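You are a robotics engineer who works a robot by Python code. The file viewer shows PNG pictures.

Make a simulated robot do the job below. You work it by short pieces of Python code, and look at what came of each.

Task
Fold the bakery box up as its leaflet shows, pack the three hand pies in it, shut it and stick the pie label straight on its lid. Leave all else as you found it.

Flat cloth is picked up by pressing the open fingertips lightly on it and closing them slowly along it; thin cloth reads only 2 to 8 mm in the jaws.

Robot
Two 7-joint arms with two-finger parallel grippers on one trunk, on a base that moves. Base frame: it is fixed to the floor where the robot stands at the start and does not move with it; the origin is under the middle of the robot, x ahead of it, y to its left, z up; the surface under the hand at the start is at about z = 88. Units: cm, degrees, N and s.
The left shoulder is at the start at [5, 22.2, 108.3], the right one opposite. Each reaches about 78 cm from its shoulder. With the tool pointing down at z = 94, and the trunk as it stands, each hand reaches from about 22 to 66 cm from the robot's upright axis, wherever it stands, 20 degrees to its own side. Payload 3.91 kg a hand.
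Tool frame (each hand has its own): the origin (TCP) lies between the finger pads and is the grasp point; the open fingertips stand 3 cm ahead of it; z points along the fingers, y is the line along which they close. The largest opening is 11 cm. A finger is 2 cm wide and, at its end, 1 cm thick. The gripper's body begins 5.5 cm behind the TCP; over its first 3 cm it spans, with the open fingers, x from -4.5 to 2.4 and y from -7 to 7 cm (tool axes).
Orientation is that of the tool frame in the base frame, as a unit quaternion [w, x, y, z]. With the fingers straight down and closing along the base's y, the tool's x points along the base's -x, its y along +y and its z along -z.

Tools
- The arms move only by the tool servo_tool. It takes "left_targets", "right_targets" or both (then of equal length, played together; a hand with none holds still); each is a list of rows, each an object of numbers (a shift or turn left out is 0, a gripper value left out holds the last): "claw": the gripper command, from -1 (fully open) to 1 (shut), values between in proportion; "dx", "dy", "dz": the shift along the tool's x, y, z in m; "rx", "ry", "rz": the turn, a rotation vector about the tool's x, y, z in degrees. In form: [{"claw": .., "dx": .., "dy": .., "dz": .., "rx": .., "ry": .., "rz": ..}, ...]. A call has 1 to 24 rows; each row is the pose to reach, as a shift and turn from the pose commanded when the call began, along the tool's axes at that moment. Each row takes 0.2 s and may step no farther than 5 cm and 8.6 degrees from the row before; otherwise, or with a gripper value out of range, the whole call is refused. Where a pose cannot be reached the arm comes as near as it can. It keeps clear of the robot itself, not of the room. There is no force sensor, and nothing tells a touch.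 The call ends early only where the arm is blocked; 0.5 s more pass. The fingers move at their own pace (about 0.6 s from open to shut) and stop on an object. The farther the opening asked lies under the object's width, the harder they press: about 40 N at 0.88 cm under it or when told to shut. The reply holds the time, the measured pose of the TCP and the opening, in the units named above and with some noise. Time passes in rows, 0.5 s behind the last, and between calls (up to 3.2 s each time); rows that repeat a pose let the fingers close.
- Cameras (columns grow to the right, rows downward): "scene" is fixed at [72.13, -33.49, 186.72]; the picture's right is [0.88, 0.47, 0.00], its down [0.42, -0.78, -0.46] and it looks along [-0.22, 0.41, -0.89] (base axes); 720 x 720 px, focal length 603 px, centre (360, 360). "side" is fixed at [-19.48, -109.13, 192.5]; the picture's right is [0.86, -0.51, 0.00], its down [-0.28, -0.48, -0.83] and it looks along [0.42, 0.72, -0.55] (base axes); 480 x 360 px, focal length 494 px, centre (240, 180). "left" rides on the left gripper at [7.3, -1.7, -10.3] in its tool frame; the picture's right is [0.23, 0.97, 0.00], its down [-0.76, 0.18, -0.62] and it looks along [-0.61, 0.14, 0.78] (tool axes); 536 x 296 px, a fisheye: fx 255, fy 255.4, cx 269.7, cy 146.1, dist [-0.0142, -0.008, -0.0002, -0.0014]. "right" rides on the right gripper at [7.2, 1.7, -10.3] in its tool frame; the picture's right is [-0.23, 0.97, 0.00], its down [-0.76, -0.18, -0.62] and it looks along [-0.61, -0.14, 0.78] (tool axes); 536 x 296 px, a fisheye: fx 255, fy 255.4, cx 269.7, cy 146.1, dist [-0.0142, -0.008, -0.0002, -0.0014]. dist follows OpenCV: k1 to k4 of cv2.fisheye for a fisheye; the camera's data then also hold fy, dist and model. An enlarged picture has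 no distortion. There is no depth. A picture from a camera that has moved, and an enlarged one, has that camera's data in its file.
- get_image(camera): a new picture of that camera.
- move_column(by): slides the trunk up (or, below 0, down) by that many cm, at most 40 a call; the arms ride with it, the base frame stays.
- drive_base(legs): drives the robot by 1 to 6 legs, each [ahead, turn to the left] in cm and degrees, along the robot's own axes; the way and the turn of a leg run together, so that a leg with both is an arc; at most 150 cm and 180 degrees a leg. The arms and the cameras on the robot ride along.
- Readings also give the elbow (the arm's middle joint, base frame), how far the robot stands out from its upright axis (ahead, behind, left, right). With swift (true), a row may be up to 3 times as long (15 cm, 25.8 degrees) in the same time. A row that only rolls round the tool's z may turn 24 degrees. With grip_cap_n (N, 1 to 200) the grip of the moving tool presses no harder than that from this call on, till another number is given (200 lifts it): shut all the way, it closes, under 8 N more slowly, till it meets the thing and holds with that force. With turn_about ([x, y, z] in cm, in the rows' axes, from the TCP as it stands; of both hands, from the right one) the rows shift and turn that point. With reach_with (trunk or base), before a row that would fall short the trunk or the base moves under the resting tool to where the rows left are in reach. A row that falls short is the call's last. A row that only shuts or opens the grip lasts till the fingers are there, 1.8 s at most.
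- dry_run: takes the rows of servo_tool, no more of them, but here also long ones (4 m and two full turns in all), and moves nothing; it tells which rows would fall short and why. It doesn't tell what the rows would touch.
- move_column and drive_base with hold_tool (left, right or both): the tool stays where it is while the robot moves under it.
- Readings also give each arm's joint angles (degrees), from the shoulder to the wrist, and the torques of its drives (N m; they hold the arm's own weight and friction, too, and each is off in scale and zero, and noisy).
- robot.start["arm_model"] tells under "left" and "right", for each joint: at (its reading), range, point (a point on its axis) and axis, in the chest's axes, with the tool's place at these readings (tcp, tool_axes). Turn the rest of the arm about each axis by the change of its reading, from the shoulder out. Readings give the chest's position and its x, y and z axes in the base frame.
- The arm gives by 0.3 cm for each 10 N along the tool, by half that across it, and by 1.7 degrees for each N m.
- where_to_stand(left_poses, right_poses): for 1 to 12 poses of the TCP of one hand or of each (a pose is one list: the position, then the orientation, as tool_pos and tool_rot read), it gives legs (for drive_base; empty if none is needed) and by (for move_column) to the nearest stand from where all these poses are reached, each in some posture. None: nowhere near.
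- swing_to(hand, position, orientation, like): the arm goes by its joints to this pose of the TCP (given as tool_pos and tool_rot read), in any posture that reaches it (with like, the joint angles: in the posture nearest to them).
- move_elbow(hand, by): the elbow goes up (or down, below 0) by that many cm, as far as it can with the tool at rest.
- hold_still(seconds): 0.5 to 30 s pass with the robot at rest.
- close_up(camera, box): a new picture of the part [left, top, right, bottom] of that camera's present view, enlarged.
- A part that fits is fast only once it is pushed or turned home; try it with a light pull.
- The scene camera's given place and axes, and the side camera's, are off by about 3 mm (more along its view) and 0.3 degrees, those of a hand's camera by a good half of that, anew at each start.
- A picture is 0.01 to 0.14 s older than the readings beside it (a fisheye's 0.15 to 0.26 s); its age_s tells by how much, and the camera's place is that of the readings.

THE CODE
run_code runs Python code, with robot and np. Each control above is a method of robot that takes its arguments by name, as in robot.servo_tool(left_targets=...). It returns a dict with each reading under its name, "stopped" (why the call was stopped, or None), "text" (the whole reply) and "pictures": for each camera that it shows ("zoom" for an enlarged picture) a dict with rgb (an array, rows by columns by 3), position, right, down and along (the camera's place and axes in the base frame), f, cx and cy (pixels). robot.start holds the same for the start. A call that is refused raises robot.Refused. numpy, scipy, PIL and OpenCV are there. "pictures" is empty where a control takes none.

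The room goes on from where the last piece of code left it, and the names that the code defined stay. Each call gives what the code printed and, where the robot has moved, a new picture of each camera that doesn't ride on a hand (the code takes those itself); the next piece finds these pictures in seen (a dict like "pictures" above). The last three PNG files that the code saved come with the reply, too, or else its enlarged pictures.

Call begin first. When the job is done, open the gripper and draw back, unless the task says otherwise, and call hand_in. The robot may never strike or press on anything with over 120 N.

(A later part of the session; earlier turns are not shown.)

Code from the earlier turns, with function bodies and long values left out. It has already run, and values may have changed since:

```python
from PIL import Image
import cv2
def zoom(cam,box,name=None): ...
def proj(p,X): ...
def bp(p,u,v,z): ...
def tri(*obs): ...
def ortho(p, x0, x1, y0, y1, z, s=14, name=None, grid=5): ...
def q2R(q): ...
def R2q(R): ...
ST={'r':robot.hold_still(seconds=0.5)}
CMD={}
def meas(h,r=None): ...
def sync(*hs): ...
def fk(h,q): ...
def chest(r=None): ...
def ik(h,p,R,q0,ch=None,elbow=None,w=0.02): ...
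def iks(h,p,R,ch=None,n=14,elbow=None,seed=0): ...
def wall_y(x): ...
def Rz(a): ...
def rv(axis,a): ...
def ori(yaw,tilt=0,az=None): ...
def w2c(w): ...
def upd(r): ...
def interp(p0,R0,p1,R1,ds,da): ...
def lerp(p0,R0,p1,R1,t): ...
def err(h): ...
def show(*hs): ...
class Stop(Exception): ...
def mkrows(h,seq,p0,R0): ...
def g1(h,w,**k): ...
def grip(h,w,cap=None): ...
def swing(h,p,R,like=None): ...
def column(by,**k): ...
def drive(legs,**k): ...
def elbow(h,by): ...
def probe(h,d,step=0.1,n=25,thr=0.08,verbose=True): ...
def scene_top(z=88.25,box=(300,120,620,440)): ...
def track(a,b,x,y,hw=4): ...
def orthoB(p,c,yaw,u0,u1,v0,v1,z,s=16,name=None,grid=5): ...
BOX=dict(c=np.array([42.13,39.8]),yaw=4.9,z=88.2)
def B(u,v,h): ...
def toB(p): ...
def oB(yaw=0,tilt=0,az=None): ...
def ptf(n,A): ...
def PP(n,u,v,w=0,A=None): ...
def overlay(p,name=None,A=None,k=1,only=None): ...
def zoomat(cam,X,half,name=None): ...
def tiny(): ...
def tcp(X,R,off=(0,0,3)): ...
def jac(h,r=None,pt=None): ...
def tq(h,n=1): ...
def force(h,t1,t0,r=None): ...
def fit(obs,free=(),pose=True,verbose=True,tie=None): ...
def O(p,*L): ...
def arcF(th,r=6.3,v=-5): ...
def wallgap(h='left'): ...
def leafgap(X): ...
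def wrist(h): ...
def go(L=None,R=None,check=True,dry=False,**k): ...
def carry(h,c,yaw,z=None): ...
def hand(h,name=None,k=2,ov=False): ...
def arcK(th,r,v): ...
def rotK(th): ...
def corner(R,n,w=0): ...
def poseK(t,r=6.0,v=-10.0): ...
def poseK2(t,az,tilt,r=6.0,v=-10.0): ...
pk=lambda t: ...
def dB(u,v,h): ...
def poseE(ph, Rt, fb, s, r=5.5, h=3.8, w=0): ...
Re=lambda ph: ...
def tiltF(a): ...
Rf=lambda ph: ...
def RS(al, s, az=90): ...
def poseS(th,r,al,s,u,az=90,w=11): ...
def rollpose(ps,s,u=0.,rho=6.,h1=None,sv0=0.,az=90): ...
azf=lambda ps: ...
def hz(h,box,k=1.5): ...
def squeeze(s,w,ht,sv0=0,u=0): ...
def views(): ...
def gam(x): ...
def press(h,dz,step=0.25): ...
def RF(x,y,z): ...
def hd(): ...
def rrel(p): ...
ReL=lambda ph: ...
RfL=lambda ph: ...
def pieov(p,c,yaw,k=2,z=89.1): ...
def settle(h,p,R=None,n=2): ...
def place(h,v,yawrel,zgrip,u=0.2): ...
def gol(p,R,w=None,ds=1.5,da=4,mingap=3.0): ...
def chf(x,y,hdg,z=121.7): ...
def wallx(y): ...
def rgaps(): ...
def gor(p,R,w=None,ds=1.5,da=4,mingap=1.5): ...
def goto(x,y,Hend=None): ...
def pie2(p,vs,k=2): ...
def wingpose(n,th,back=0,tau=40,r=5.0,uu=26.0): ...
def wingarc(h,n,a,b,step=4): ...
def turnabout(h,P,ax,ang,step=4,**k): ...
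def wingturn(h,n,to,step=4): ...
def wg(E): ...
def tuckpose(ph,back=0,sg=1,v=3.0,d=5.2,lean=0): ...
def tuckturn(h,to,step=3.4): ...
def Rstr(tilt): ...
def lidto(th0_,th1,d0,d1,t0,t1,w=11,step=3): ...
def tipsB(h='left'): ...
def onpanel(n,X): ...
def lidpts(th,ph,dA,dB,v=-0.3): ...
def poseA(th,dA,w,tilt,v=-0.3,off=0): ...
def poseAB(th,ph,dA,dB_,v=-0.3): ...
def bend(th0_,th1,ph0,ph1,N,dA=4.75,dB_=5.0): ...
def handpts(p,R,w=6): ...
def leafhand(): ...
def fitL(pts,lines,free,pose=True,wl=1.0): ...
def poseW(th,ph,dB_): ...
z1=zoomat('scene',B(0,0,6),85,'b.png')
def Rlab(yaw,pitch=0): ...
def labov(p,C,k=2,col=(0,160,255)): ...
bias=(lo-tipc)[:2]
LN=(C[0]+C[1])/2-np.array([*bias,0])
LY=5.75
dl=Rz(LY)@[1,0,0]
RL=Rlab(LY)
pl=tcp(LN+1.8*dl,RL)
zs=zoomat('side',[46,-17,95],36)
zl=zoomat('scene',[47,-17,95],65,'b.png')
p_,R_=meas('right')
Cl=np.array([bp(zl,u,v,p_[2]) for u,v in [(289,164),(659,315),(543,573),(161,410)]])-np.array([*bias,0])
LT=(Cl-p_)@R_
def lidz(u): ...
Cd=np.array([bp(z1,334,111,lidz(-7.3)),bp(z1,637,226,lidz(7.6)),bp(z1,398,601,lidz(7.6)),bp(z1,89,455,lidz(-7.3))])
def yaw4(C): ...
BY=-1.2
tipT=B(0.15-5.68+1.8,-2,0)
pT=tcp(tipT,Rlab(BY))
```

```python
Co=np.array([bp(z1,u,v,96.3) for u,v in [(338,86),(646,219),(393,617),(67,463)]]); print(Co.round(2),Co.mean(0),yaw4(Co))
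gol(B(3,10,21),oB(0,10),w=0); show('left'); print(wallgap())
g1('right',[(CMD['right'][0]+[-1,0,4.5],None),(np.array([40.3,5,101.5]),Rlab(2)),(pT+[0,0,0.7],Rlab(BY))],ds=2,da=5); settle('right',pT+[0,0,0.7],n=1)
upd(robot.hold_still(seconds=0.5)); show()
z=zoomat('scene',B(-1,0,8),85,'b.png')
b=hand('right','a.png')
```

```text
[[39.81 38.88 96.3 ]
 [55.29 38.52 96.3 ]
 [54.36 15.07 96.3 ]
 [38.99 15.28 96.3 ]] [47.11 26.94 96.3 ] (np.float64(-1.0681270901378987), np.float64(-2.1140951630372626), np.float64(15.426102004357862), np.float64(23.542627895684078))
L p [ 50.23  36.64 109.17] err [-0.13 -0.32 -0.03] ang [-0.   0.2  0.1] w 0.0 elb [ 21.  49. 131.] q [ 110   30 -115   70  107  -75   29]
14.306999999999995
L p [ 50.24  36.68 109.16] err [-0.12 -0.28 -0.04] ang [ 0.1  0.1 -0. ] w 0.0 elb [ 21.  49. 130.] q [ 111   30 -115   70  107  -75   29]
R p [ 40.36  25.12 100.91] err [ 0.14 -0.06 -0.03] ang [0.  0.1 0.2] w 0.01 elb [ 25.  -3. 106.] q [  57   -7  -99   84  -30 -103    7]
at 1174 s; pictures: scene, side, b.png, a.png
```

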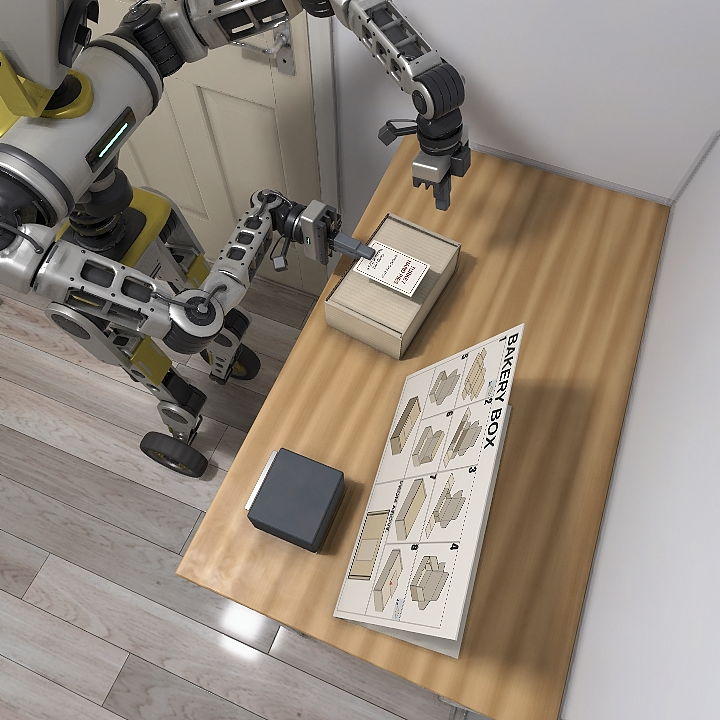

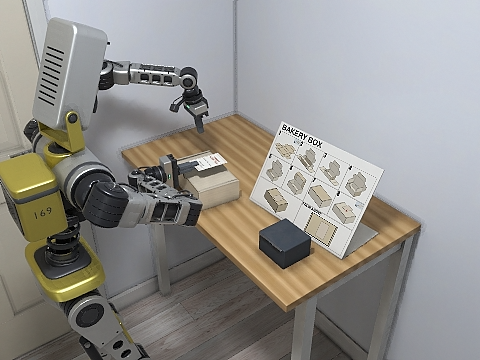

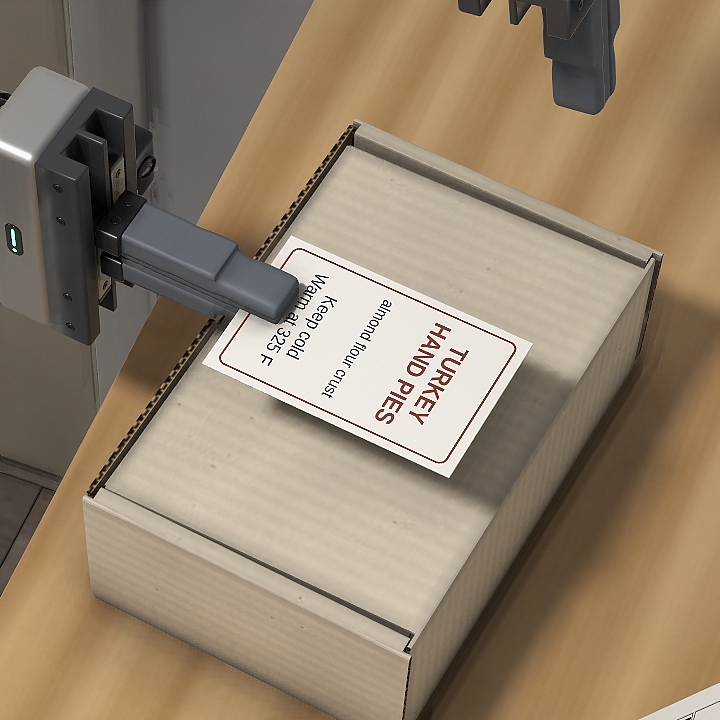

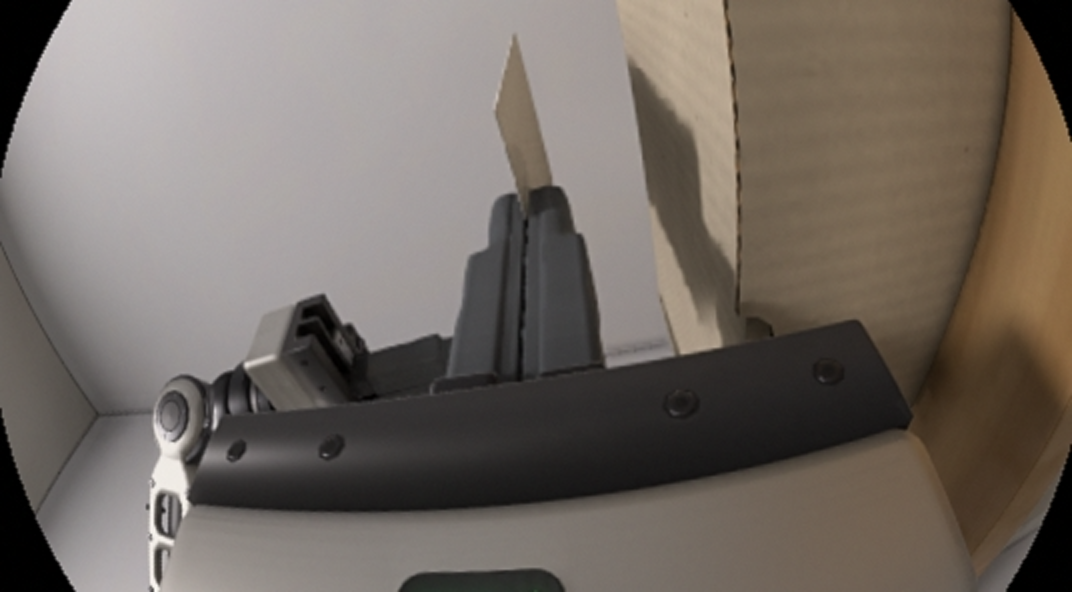

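```python
p_,R_=meas('right')
Cl=np.array([bp(z,u,v,p_[2]+0.04) for u,v in [(291,236),(532,343),(449,477),(202,363)]]); print(Cl.round(2),Cl.mean(0),yaw4(Cl))
print('label by tool',(p_+LT@R_.T).mean(0), yaw4(p_+LT@R_.T))
def ortho2(p,c,yaw,zz,half=13,k=34):
    n=int(2*half*k); g=(np.arange(n)+.5)/k-half; Vv,Uu=np.meshgrid(-g,-g); X=np.stack([Uu,Vv,0*Uu],-1).reshape(-1,3)@Rz(yaw).T+[*c,zz]
    uv=proj(p,X).reshape(n,n,2).astype(np.float32)-0.5; im=cv2.remap(np.asarray(p['rgb']).astype(np.uint8),uv[...,0],uv[...,1],cv2.INTER_CUBIC); return im
def grid(im,us,vs,half=13,k=34):
    im=im.copy()
    for u in us: cv2.line(im,(0,int((half-u)*k)),(im.shape[1],int((half-u)*k)),(0,160,255),1)
    for v in vs: cv2.line(im,(int((half-v)*k),0),(int((half-v)*k),im.shape[0]),(0,160,255),1)
    return im
im=ortho2(z1,(47.11,26.94),-1.9,96.25); Image.fromarray(grid(im,[7.9,-7.9,0],[12,-12,10.5,-10.5,0])).save('a.png')
```

```text
[[ 41.95  28.25 100.95]
 [ 53.26  28.01 100.95]
 [ 53.12  20.48 100.95]
 [ 41.75  20.72 100.95]] [ 47.52  24.36 100.95] (np.float64(-1.2164189020202416), np.float64(-1.307988578463764), np.float64(11.346537616699498), np.float64(7.531450384600012))
label by tool [ 47.12  24.79 100.93] (np.float64(-1.4554377745540181), np.float64(-1.3282349919205956), np.float64(11.396572175149604), np.float64(7.574004417237037))
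at 1174 s; pictures: a.png
```

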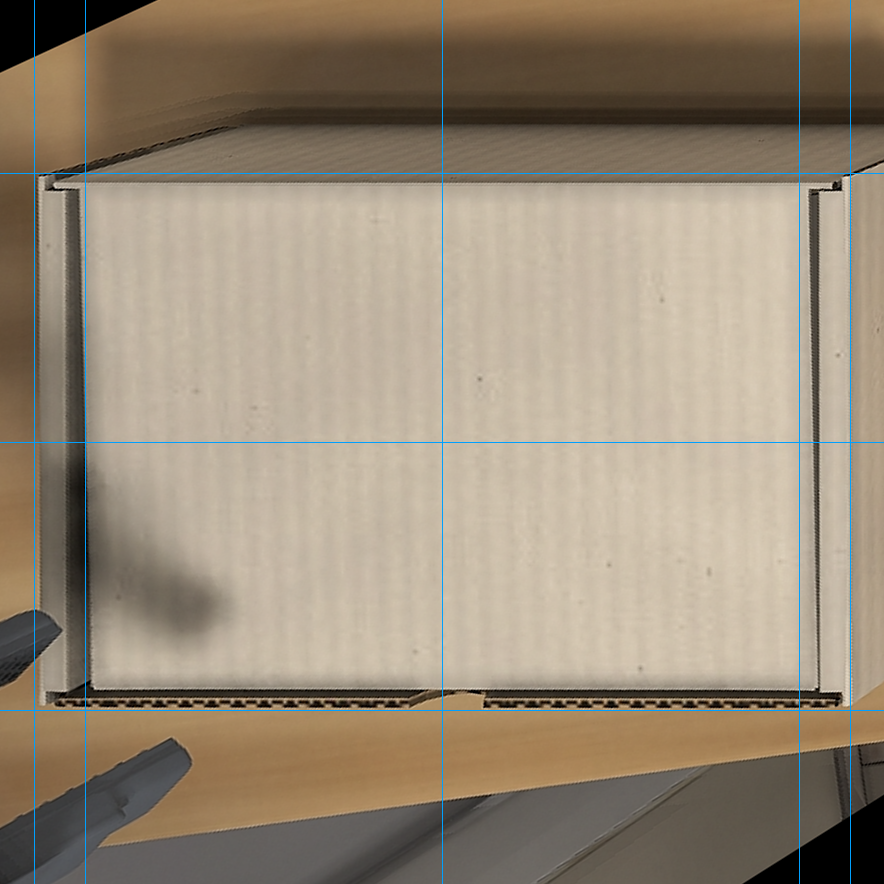

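```python
BOX['c']=np.array([46.71,27.37]); BOX['yaw']=-1.85; BY=-1.8
FE=(LT[1]+LT[2])/2; RP=Rlab(BY,11)
fe=B(5.8,-2.0,0); fe[2]=lidz(5.8)
pP=tcp(fe,RP,FE)
g1('right',(pP+[0,0,1.8],RP),ds=0.8,da=3); settle('right',pP+[0,0,1.8],n=2)
g1('right',(CMD['right'][0]-[0,0,1.3],None),ds=0.4); upd(robot.hold_still(seconds=0.5)); show('right')
p_,R_=meas('right'); print('far edge',toB(p_+R_@FE),(p_+R_@FE)[2]-fe[2])
z=zoomat('scene',B(-1,0,8),85,'b.png')
zb=zoom('right',[215,0,335,130],'a.png')
im=ortho2(z,(47.11,26.94),-1.9,(p_+R_@FE)[2]+0.04); Image.fromarray(grid(im,[5.8],[1.79,-5.79])).save('c.png')
```

```text
R p [40.26 25.76 98.99] err [ 0.17  0.01 -0.13] ang [ 0.  -0.   0.2] w 0.01 elb [ 25.  -2. 105.] q [  56   -8  -95   84  -22 -101    5]
far edge [ 5.86 -2.01  8.48] 0.49101514657363055
at 1178 s; pictures: scene, side, b.png, a.png, c.png
```

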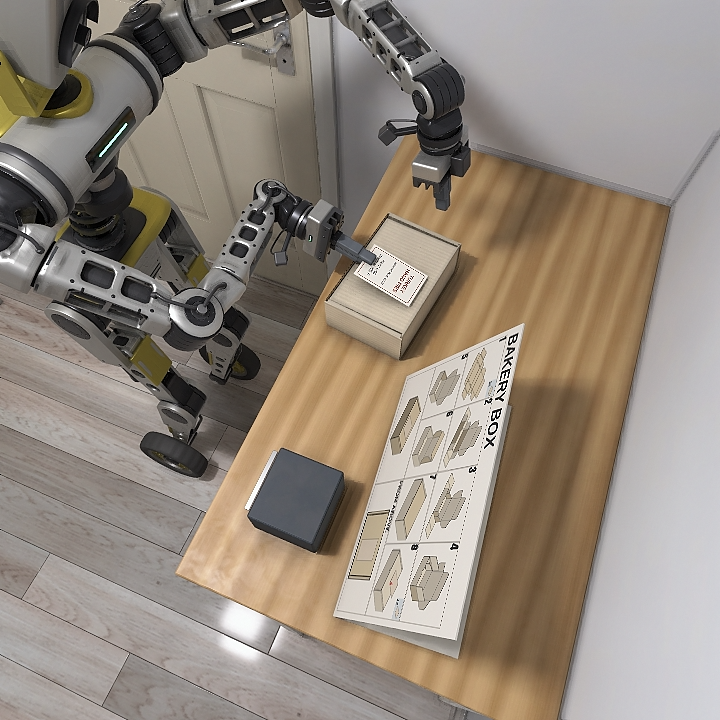

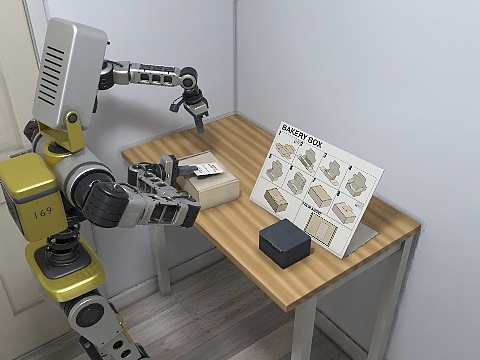

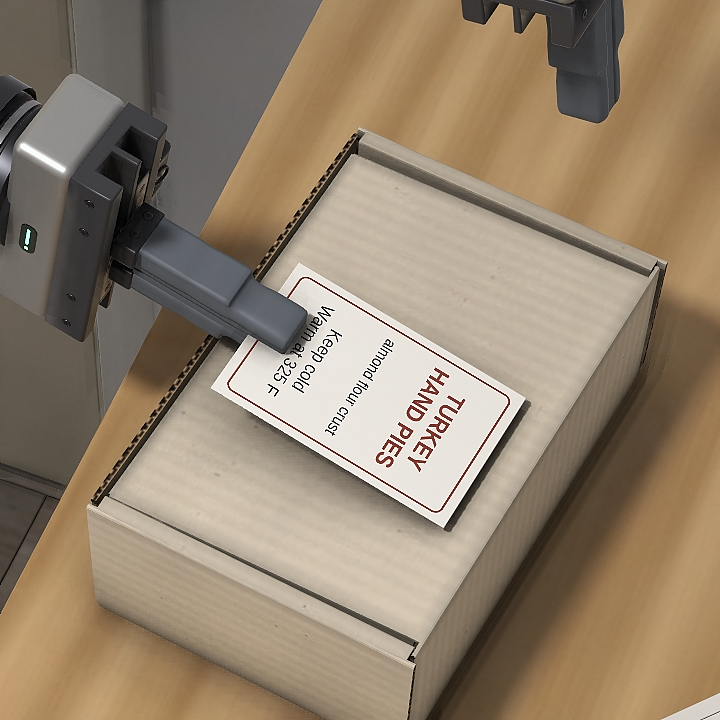

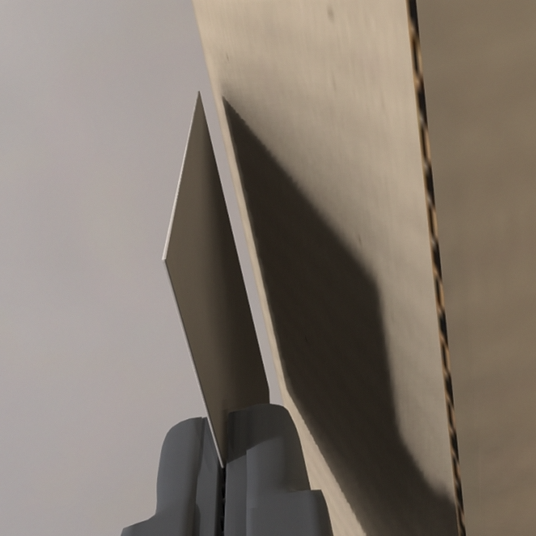

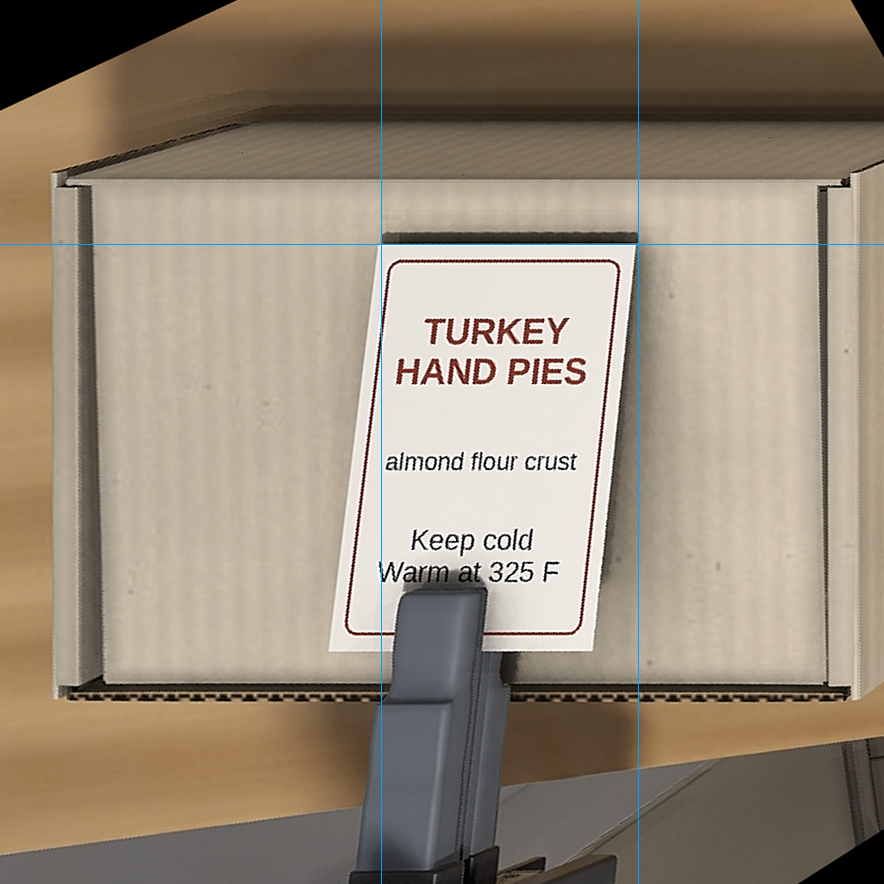

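```python
g1('right',(CMD['right'][0]-[0,0,0.5],None),ds=0.15); upd(robot.hold_still(seconds=0.5)); show('right')
p_,R_=meas('right'); print('far edge',toB(p_+R_@FE),(p_+R_@FE)[2]-fe[2])
zb=zoom('right',[215,0,335,130],'a.png')
RPN=oB(0,10); tipP=B(6.15,-2.0,0); tipP[2]=lidz(5.2)+0.14+0.17
pN=tcp(tipP,RPN)
gol(pN+[0,0,5],RPN); gol(pN+[0,0,1.2],RPN); settle('left',pN+[0,0,1.2],n=2); show('left')
upd(robot.hold_still(seconds=0.5))
z=zoomat('scene',B(1,0,8),85,'b.png'); a=hand('left','c.png')
```

```text
R p [40.17 25.88 98.61] err [ 0.08  0.13 -0.01] ang [ 0.  -0.   0.2] w 0.01 elb [ 25.  -2. 105.] q [  55   -8  -95   83  -23 -101    6]
far edge [ 5.76 -1.89  8.1 ] 0.11101514657363509
L p [ 52.06  25.4  100.68] err [-0.11  0.19  0.09] ang [0.  0.1 0.1] w 0.0 elb [ 26.  41. 126.] q [ 100   13 -115   62  103  -67   39]
at 1186 s; pictures: scene, side, a.png, b.png, c.png
```

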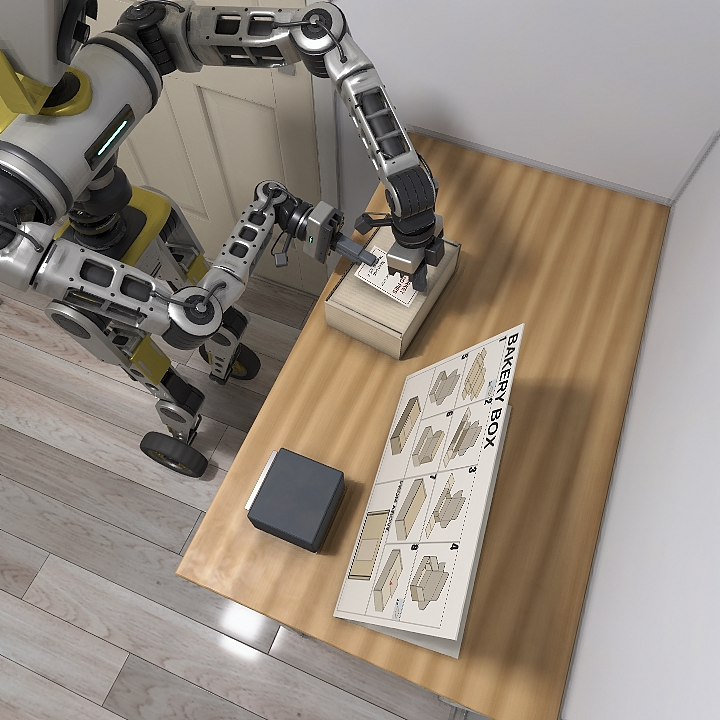

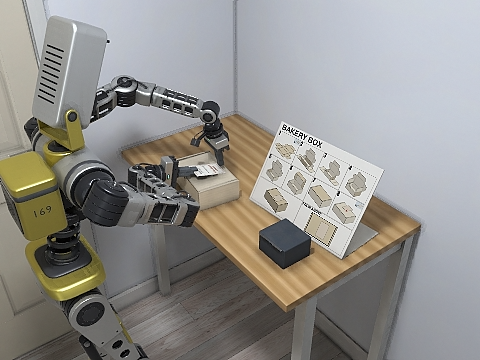

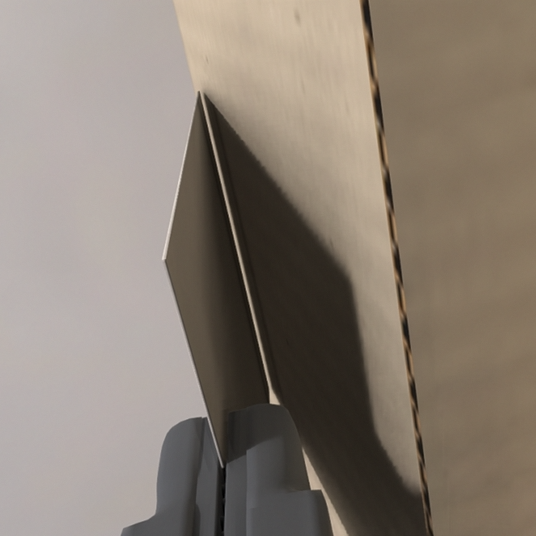

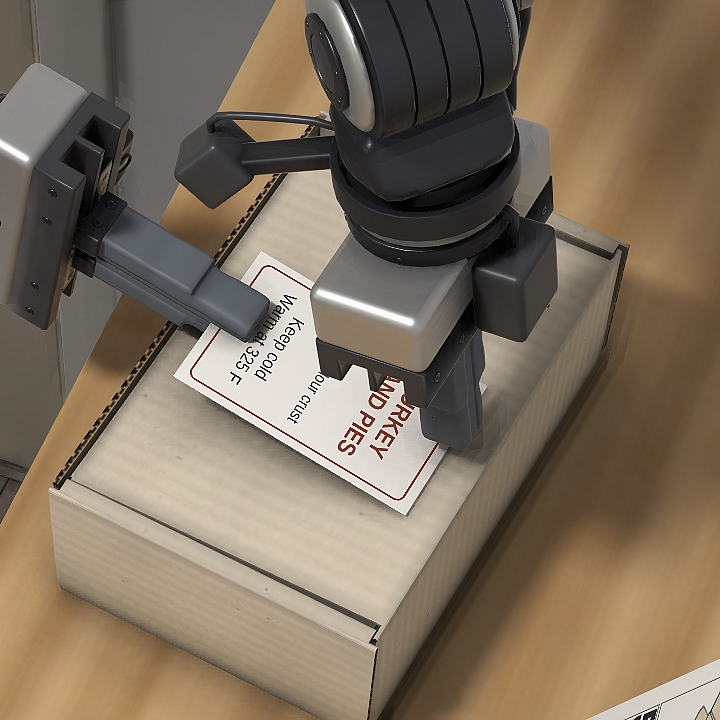

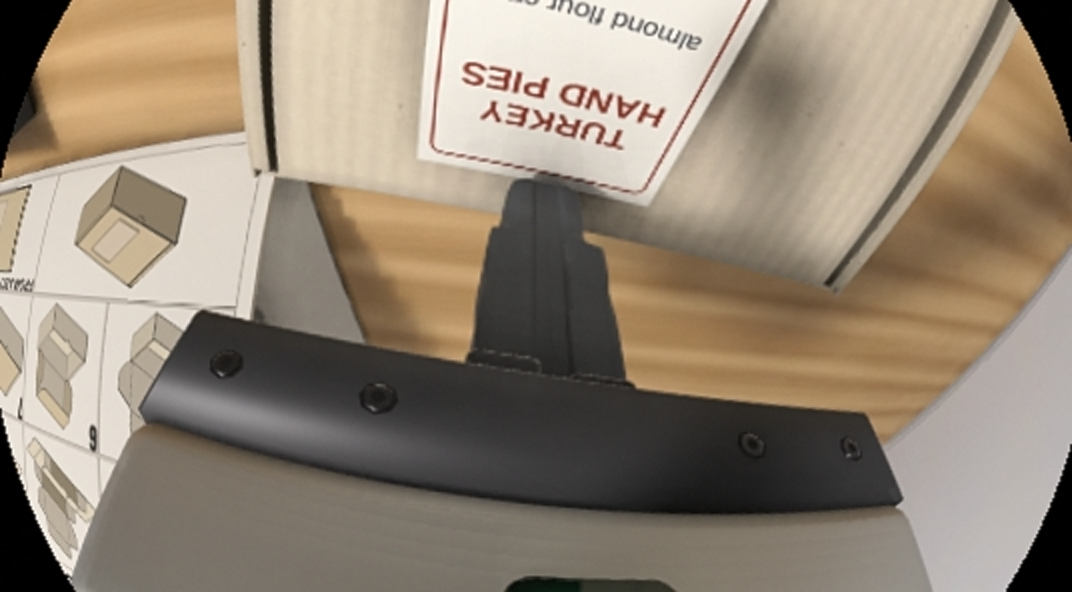

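```python
g1('right',(CMD['right'][0]-[0,0,0.16],None),ds=0.15); show('right')
g1('left',(CMD['left'][0]+dB(0.15,0,-0.9),None),ds=0.3); e0=err('left')[0]; print(e0.round(2),meas('left')[0][2]-pN[2])
for i in range(6):
    press('left',0.13); e=err('left')[0]; print(i,e.round(2),round(meas('left')[0][2]-pN[2],2),ST['r']['left_joint torques'][:4])
    if e[2]-e0[2]>0.22: break
upd(robot.hold_still(seconds=0.5)); show()
zb=zoom('right',[215,0,335,130],'a.png')
z=zoomat('scene',B(1,0,8),85,'b.png'); a=hand('left','c.png')
```

```text
R p [40.17 25.98 98.52] err [0.08 0.23 0.06] ang [ 0.1 -0.2  0.3] w 0.01 elb [ 25.  -2. 105.] q [  55   -9  -96   82  -23 -100    6]
[-0.11  0.03  0.12] 0.3745767409633771
0 [-0.07  0.02  0.03] 0.15 [14.89, -1.11, 4.97, -2.08]
1 [-0.14 -0.11  0.13] 0.12 [14.92, -0.97, 4.62, -2.08]
2 [-0.04  0.13  0.1 ] -0.04 [14.51, -0.5, 4.44, -1.17]
3 [-0.05  0.13  0.22] -0.05 [12.83, -1.29, 4.16, -1.95]
4 [-0.07  0.13  0.35] -0.05 [12.36, -0.94, 3.69, -1.68]
L p [52.25 25.32 99.38] err [-0.07  0.12  0.34] ang [0.  0.1 0.1] w 0.0 elb [ 26.  41. 125.] q [  98   12 -115   61  102  -66   38]
R p [40.07 25.99 98.46] err [-0.02  0.24 -0.  ] ang [ 0. -0.  0.] w 0.01 elb [ 25.  -2. 105.] q [  55   -9  -95   82  -23 -100    6]
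at 1191 s; pictures: scene, side, a.png, b.png, c.png
```

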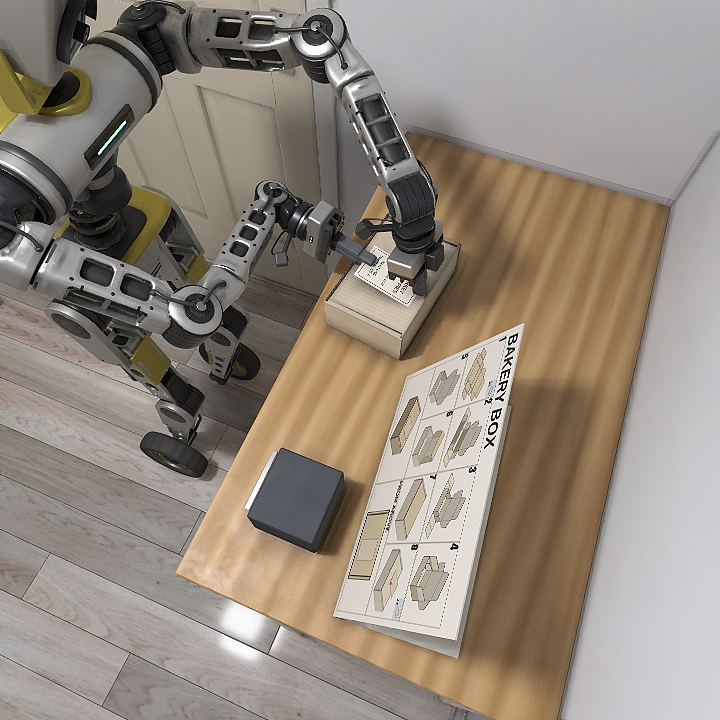

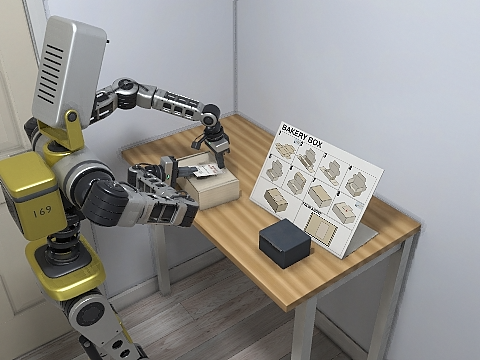

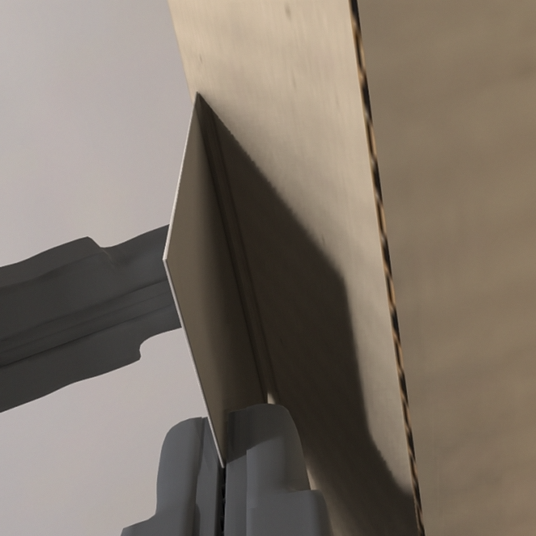

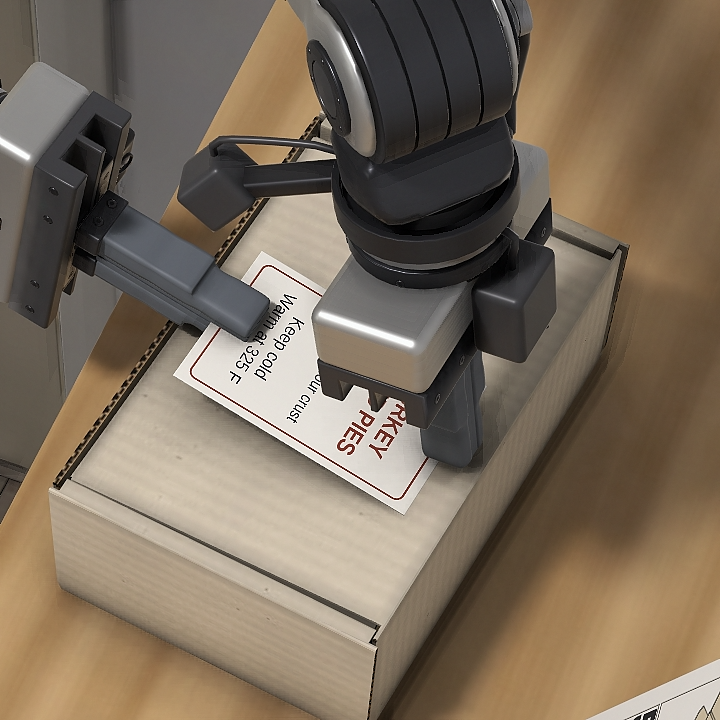

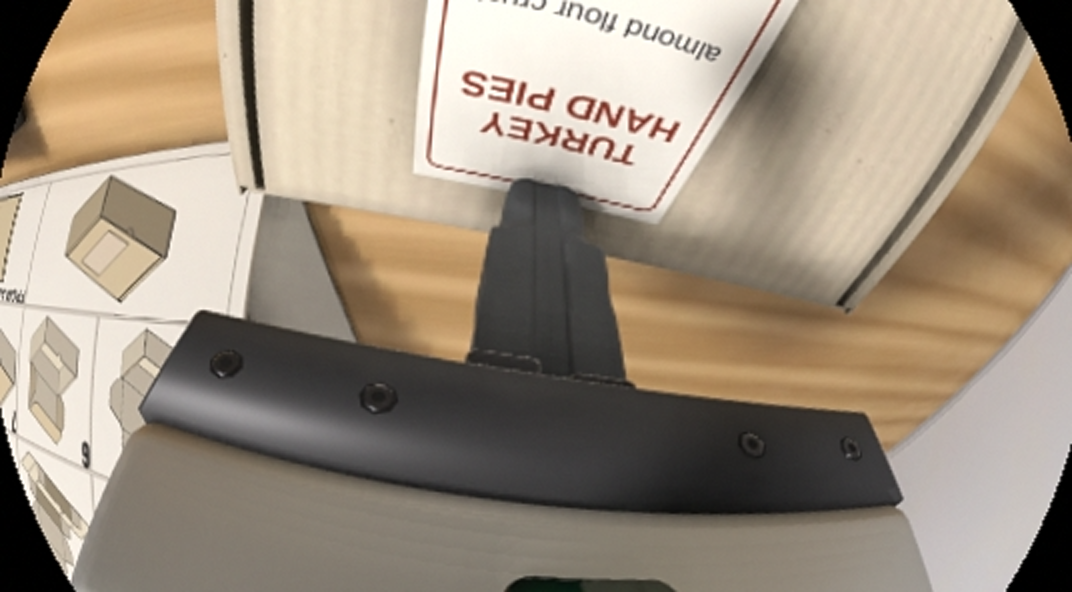

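```python
grip('right',0.8,cap=30); upd(robot.hold_still(seconds=0.6)); show()
zb=zoom('right',[215,0,335,130],'c.png')
p_,R_=CMD['right']; g1('right',(p_-3.0*R_[:,2],None),ds=0.35); upd(robot.hold_still(seconds=0.8)); show()
zb=zoom('right',[215,0,345,140],'a.png')
z=zoomat('scene',B(1,0,8),85,'b.png')
```

```text
L p [52.25 25.31 99.35] err [-0.07  0.11  0.31] ang [0.  0.  0.1] w 0.0 elb [ 26.  41. 125.] q [  98   12 -115   61  102  -66   38]
R p [40.06 25.95 98.49] err [-0.03  0.2   0.03] ang [ 0. -0.  0.] w 0.8 elb [ 25.  -2. 105.] q [  55   -9  -95   82  -23 -100    6]
L p [52.28 25.25 99.43] err [-0.04  0.05  0.39] ang [0.  0.1 0.1] w 0.0 elb [ 26.  41. 125.] q [  98   12 -115   61  102  -66   38]
R p [37.02 25.93 98.95] err [-0.12  0.09 -0.08] ang [ 0. -0.  0.] w 0.8 elb [ 24.  -2. 105.] q [  53  -10  -96   86  -24 -106    5]
at 1195 s; pictures: scene, side, c.png, a.png, b.png
```

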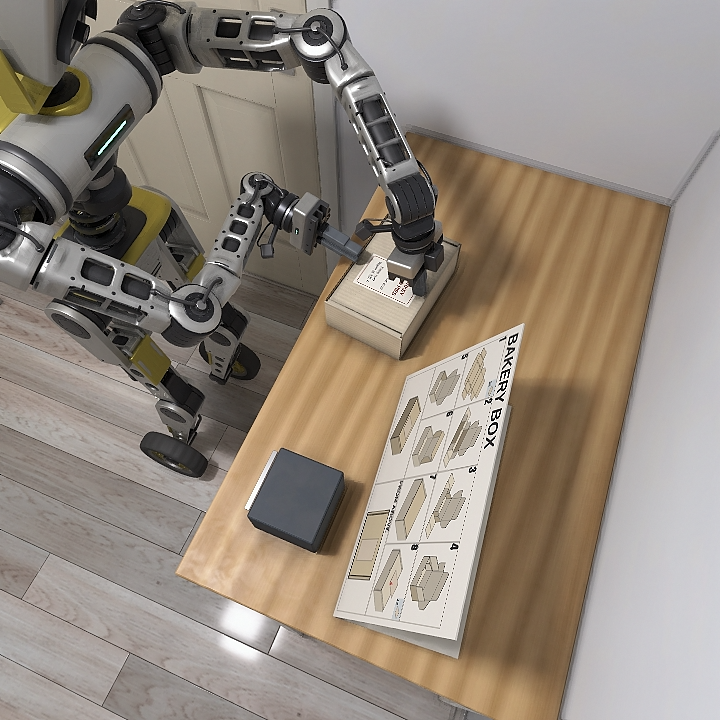

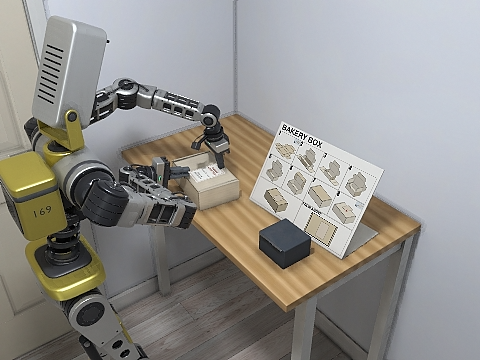

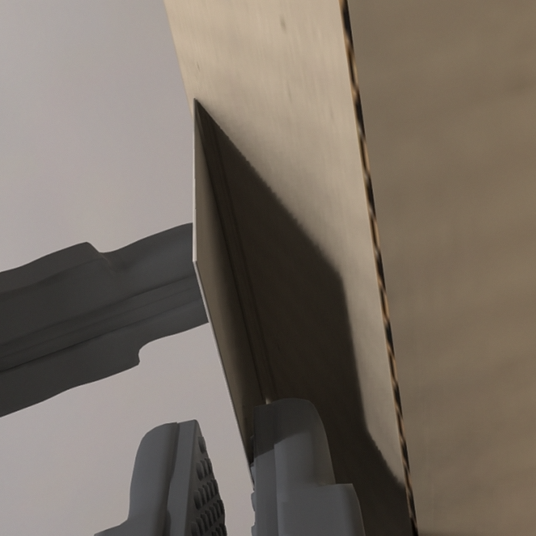

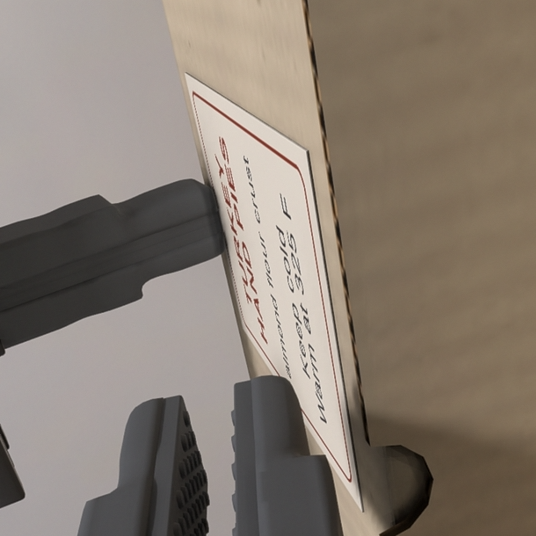

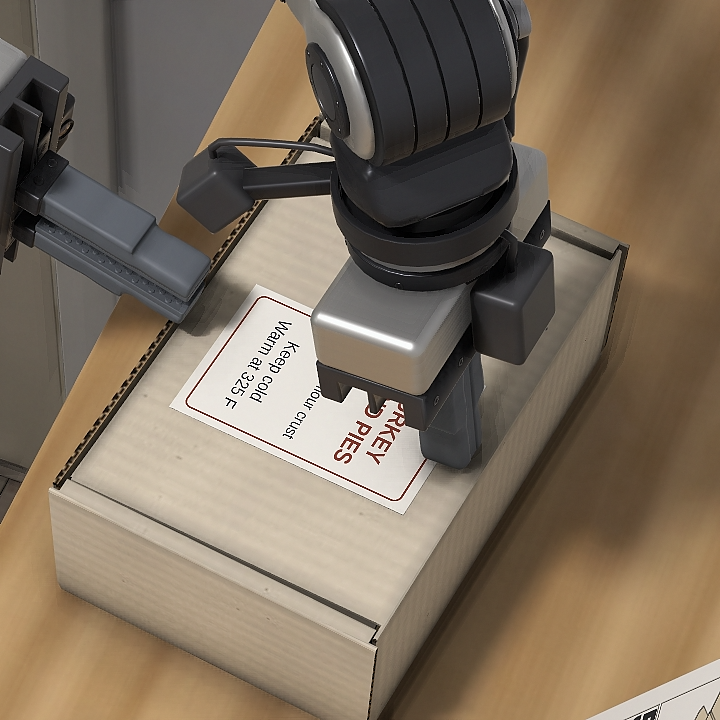

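```python
p_,R_=CMD['right']; g1('right',[(p_-3*R_[:,2]+[0,0,1],None),(np.array([34,5,103]),Rlab(2,25),3),(RF(38,-24,106),oB(40,15,0))],ds=2,da=6); show('right')
g1('left',(CMD['left'][0]+[0,0,1.5],None),ds=0.4); gol(B(2,9,20),RPN); upd(robot.hold_still(seconds=0.5)); show('left')
z=zoomat('scene',B(0,0,8),85,'b.png')
im=ortho2(z,(47.11,26.94),-1.9,96.08); Image.fromarray(grid(im,[5.8,-5.6],[1.79,-5.79])).save('c.png')
```

```text
R p [ 34.9   -9.15 106.11] err [0.17 0.13 0.11] ang [0.5 0.1 0.2] w 3.02 elb [ 19. -35. 123.] q [ 89  66 -84 130  78 -89  32]
L p [ 49.18  36.15 108.09] err [ 0.18 -0.15 -0.11] ang [-0.1  0.1  0.2] w 0.0 elb [ 20.  50. 131.] q [ 111   31 -116   75  106  -72   32]
at 1208 s; pictures: scene, side, b.png, c.png
```

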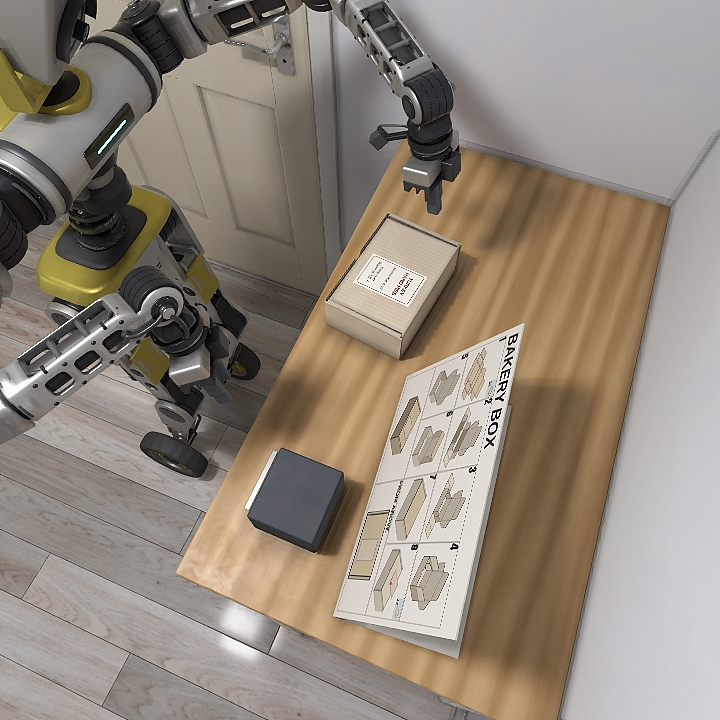

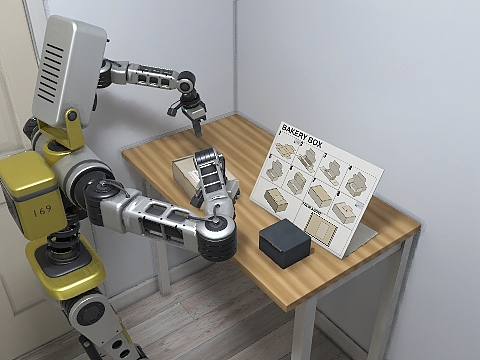

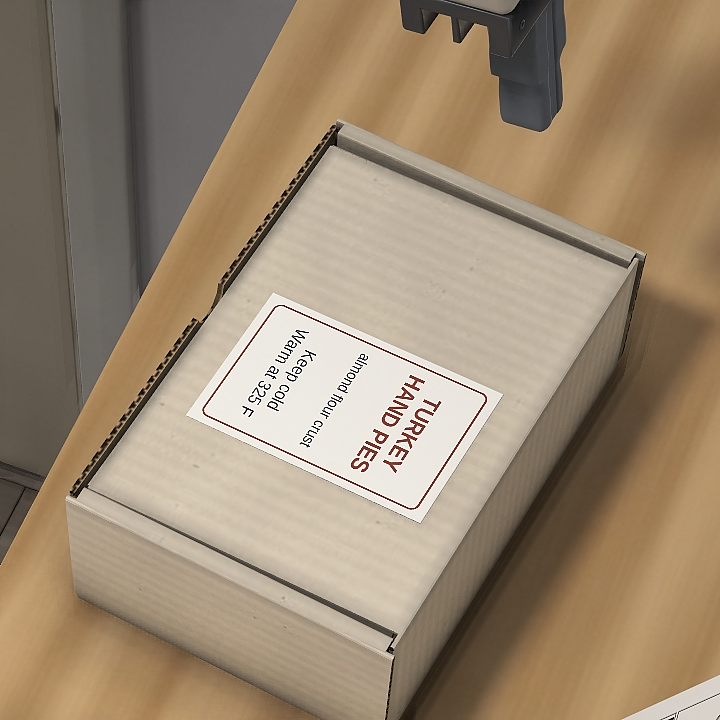

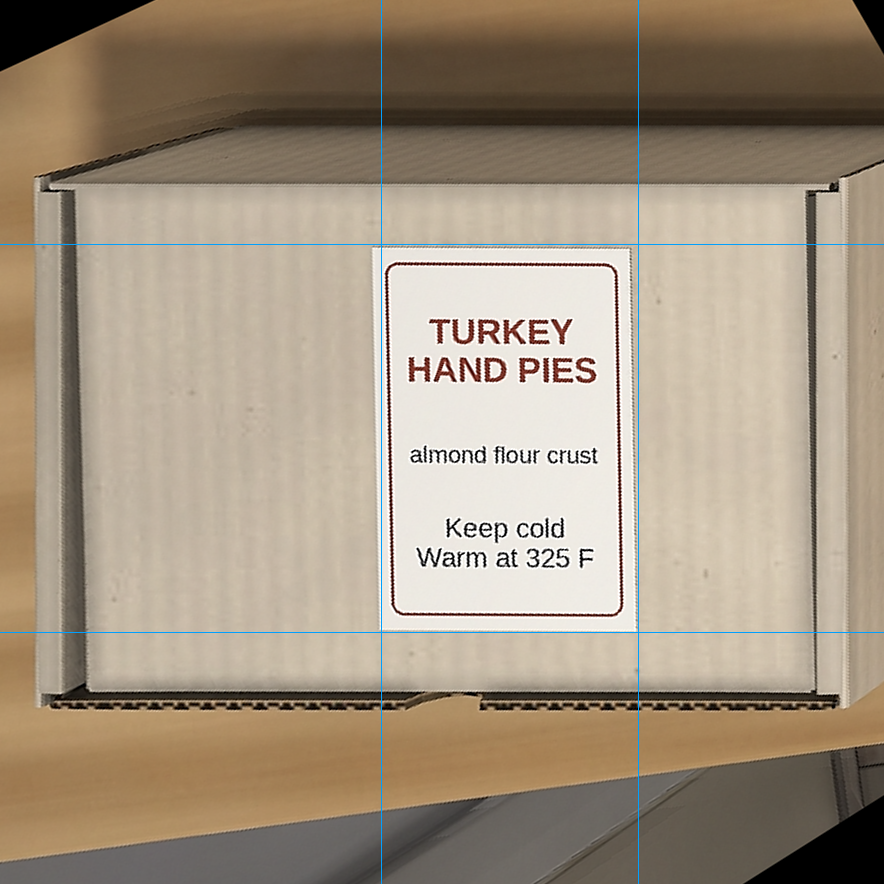

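```python
RV=oB(0,0)
def dab(u,v):
    t=B(u,v,0); t[2]=lidz(u+0.8)+0.06; pp=tcp(t,RV)
    gol(pp+[0,0,1.3],RV); g1('left',(pp+[0,0,0.3],None),ds=0.35); e0=err('left')[0][2]
    for i in range(7):
        press('left',0.16); e=err('left')[0][2]
        if e-min(e0,0.1)>0.36: break
    upd(robot.hold_still(seconds=1.2)); print((u,v),'give',round(e-e0,2),'tip z',round(meas('left')[0][2]-3,2),'wall',round(wallgap(),1))
    g1('left',(pp+[0,0,1.3],None),ds=0.5)
gol(B(0.1,-2,14),RV)
for u,v in [(0.1,-2),(-3.9,0.3),(-3.9,-4.3),(4.0,-4.3),(4.0,0.3),(0.1,-2)]: dab(u,v)
gol(B(-1,8,20),RV); upd(robot.hold_still(seconds=0.5)); show()
z=zoomat('scene',B(0,0,8),85,'b.png')
im=ortho2(z,(47.11,26.94),-1.9,96.08); Image.fromarray(grid(im,[5.8,-5.6],[1.79,-5.79])).save('c.png')
```

```text
(0.1, -2) give 0.37 tip z 96.1 wall 21.2
(-3.9, 0.3) give 0.38 tip z 95.89 wall 17.0
(-3.9, -4.3) give 0.43 tip z 95.9 wall 20.1
(4.0, -4.3) give 0.44 tip z 96.12 wall 26.0
(4.0, 0.3) give 0.45 tip z 96.19 wall 23.2
(0.1, -2) give 0.5 tip z 95.92 wall 21.1
L p [ 45.89  35.49 108.13] err [-0.08  0.09 -0.07] ang [-0.  -0.1  0.4] w 0.0 elb [ 21.  49. 131.] q [ 112   30 -116   75  112  -81   31]
R p [ 34.87  -9.25 106.11] err [0.14 0.03 0.11] ang [0.4 0.  0.1] w 3.02 elb [ 19. -36. 122.] q [ 89  66 -83 130  80 -90  32]
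at 1260 s; pictures: scene, side, b.png, c.png
```

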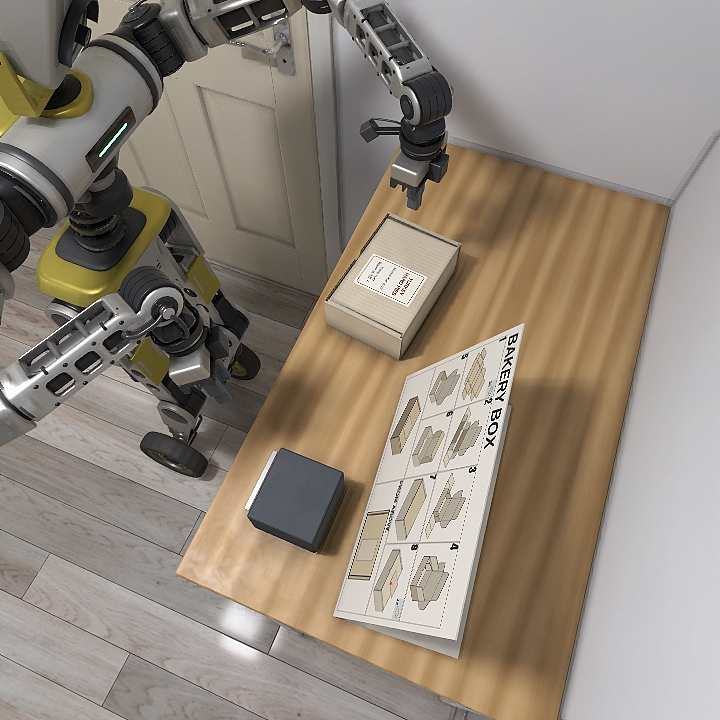

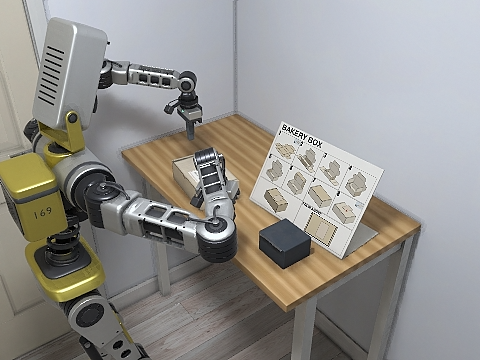

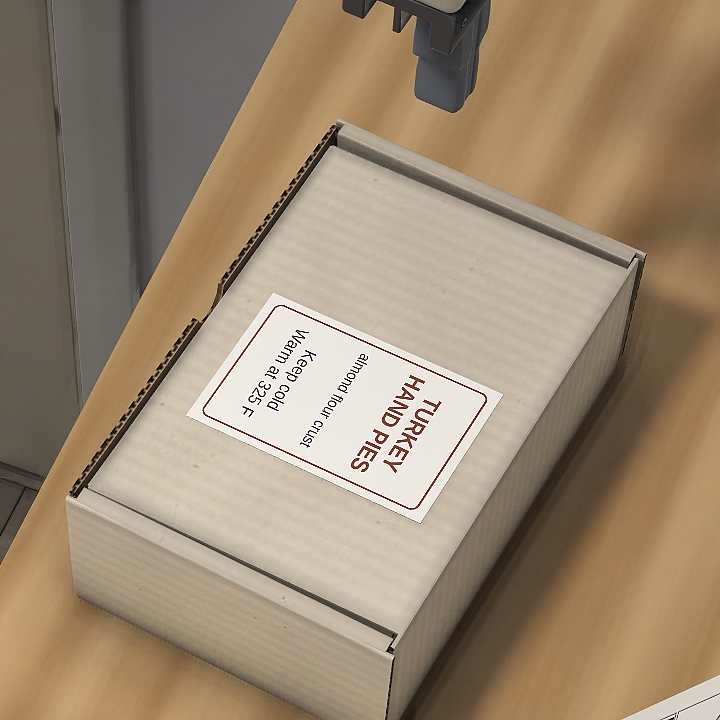

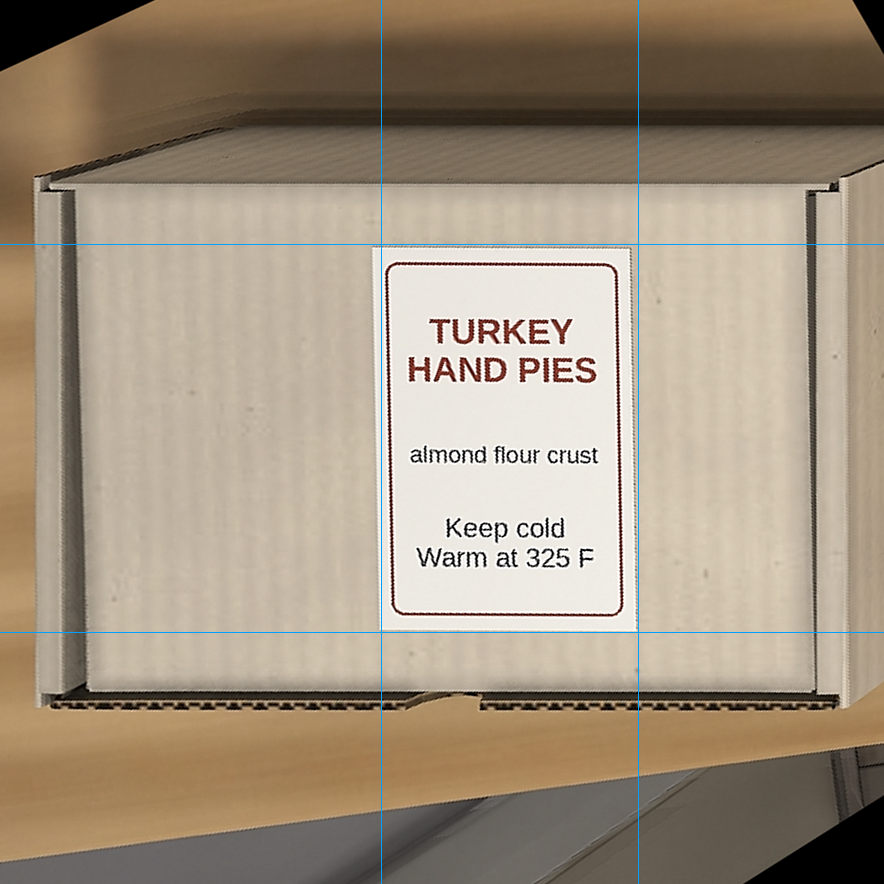

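```python
z_before=z
t=B(0.1,-2,0); t[2]=lidz(0.9)+0.06; pp=tcp(t,RV)
gol(pp+[0,0,3],RV); g1('left',(pp+[0,0,0.3],None),ds=0.5); e0=err('left')[0][2]
for i in range(6):
    press('left',0.12); e=err('left')[0][2]
    if e-min(e0,0.1)>0.17: break
show('left')
g1('left',(CMD['left'][0]+dB(0,0.8,0),None),ds=0.15); upd(robot.hold_still(seconds=0.6)); show('left')
g1('left',(CMD['left'][0]+[0,0,1.8],None),ds=0.5); gol(B(-1,8,20),RV); upd(robot.hold_still(seconds=0.5))
z=zoomat('scene',B(0,0,8),85)
i0=ortho2(z_before,(47.11,26.94),-1.9,96.08); i1=ortho2(z,(47.11,26.94),-1.9,96.08)
def shift(r):
    a_,b_=[cv2.cvtColor(i[r[1]:r[3],r[0]:r[2]],cv2.COLOR_RGB2GRAY).astype(np.float32) for i in (i0,i1)]
    return (np.array(cv2.phaseCorrelate(a_,b_,cv2.createHanningWindow(a_.shape[::-1],cv2.CV_32F))[0])/34).round(3)
print('label',shift((390,280,620,600)),'box right corner',shift((760,600,880,740)),'box back right',shift((760,140,880,260)),'box left',shift((20,140,130,260)))
Image.fromarray(grid(i1,[5.8,-5.6],[1.79,-5.79])).save('c.png')
```

```text
L p [46.78 25.27 99.48] err [ 0.03 -0.1   0.2 ] ang [-0.  -0.1  0.4] w 0.0 elb [ 25.  43. 127.] q [ 101   16 -117   70  109  -72   41]
L p [46.66 26.21 99.41] err [-0.11  0.04  0.13] ang [-0.  -0.1  0.4] w 0.0 elb [ 25.  43. 127.] q [ 101   17 -117   70  108  -72   40]
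label [ 0. -0.] box right corner [-0. -0.] box back right [-0. -0.] box left [ 0. -0.]
at 1272 s; pictures: scene, side, c.png
```

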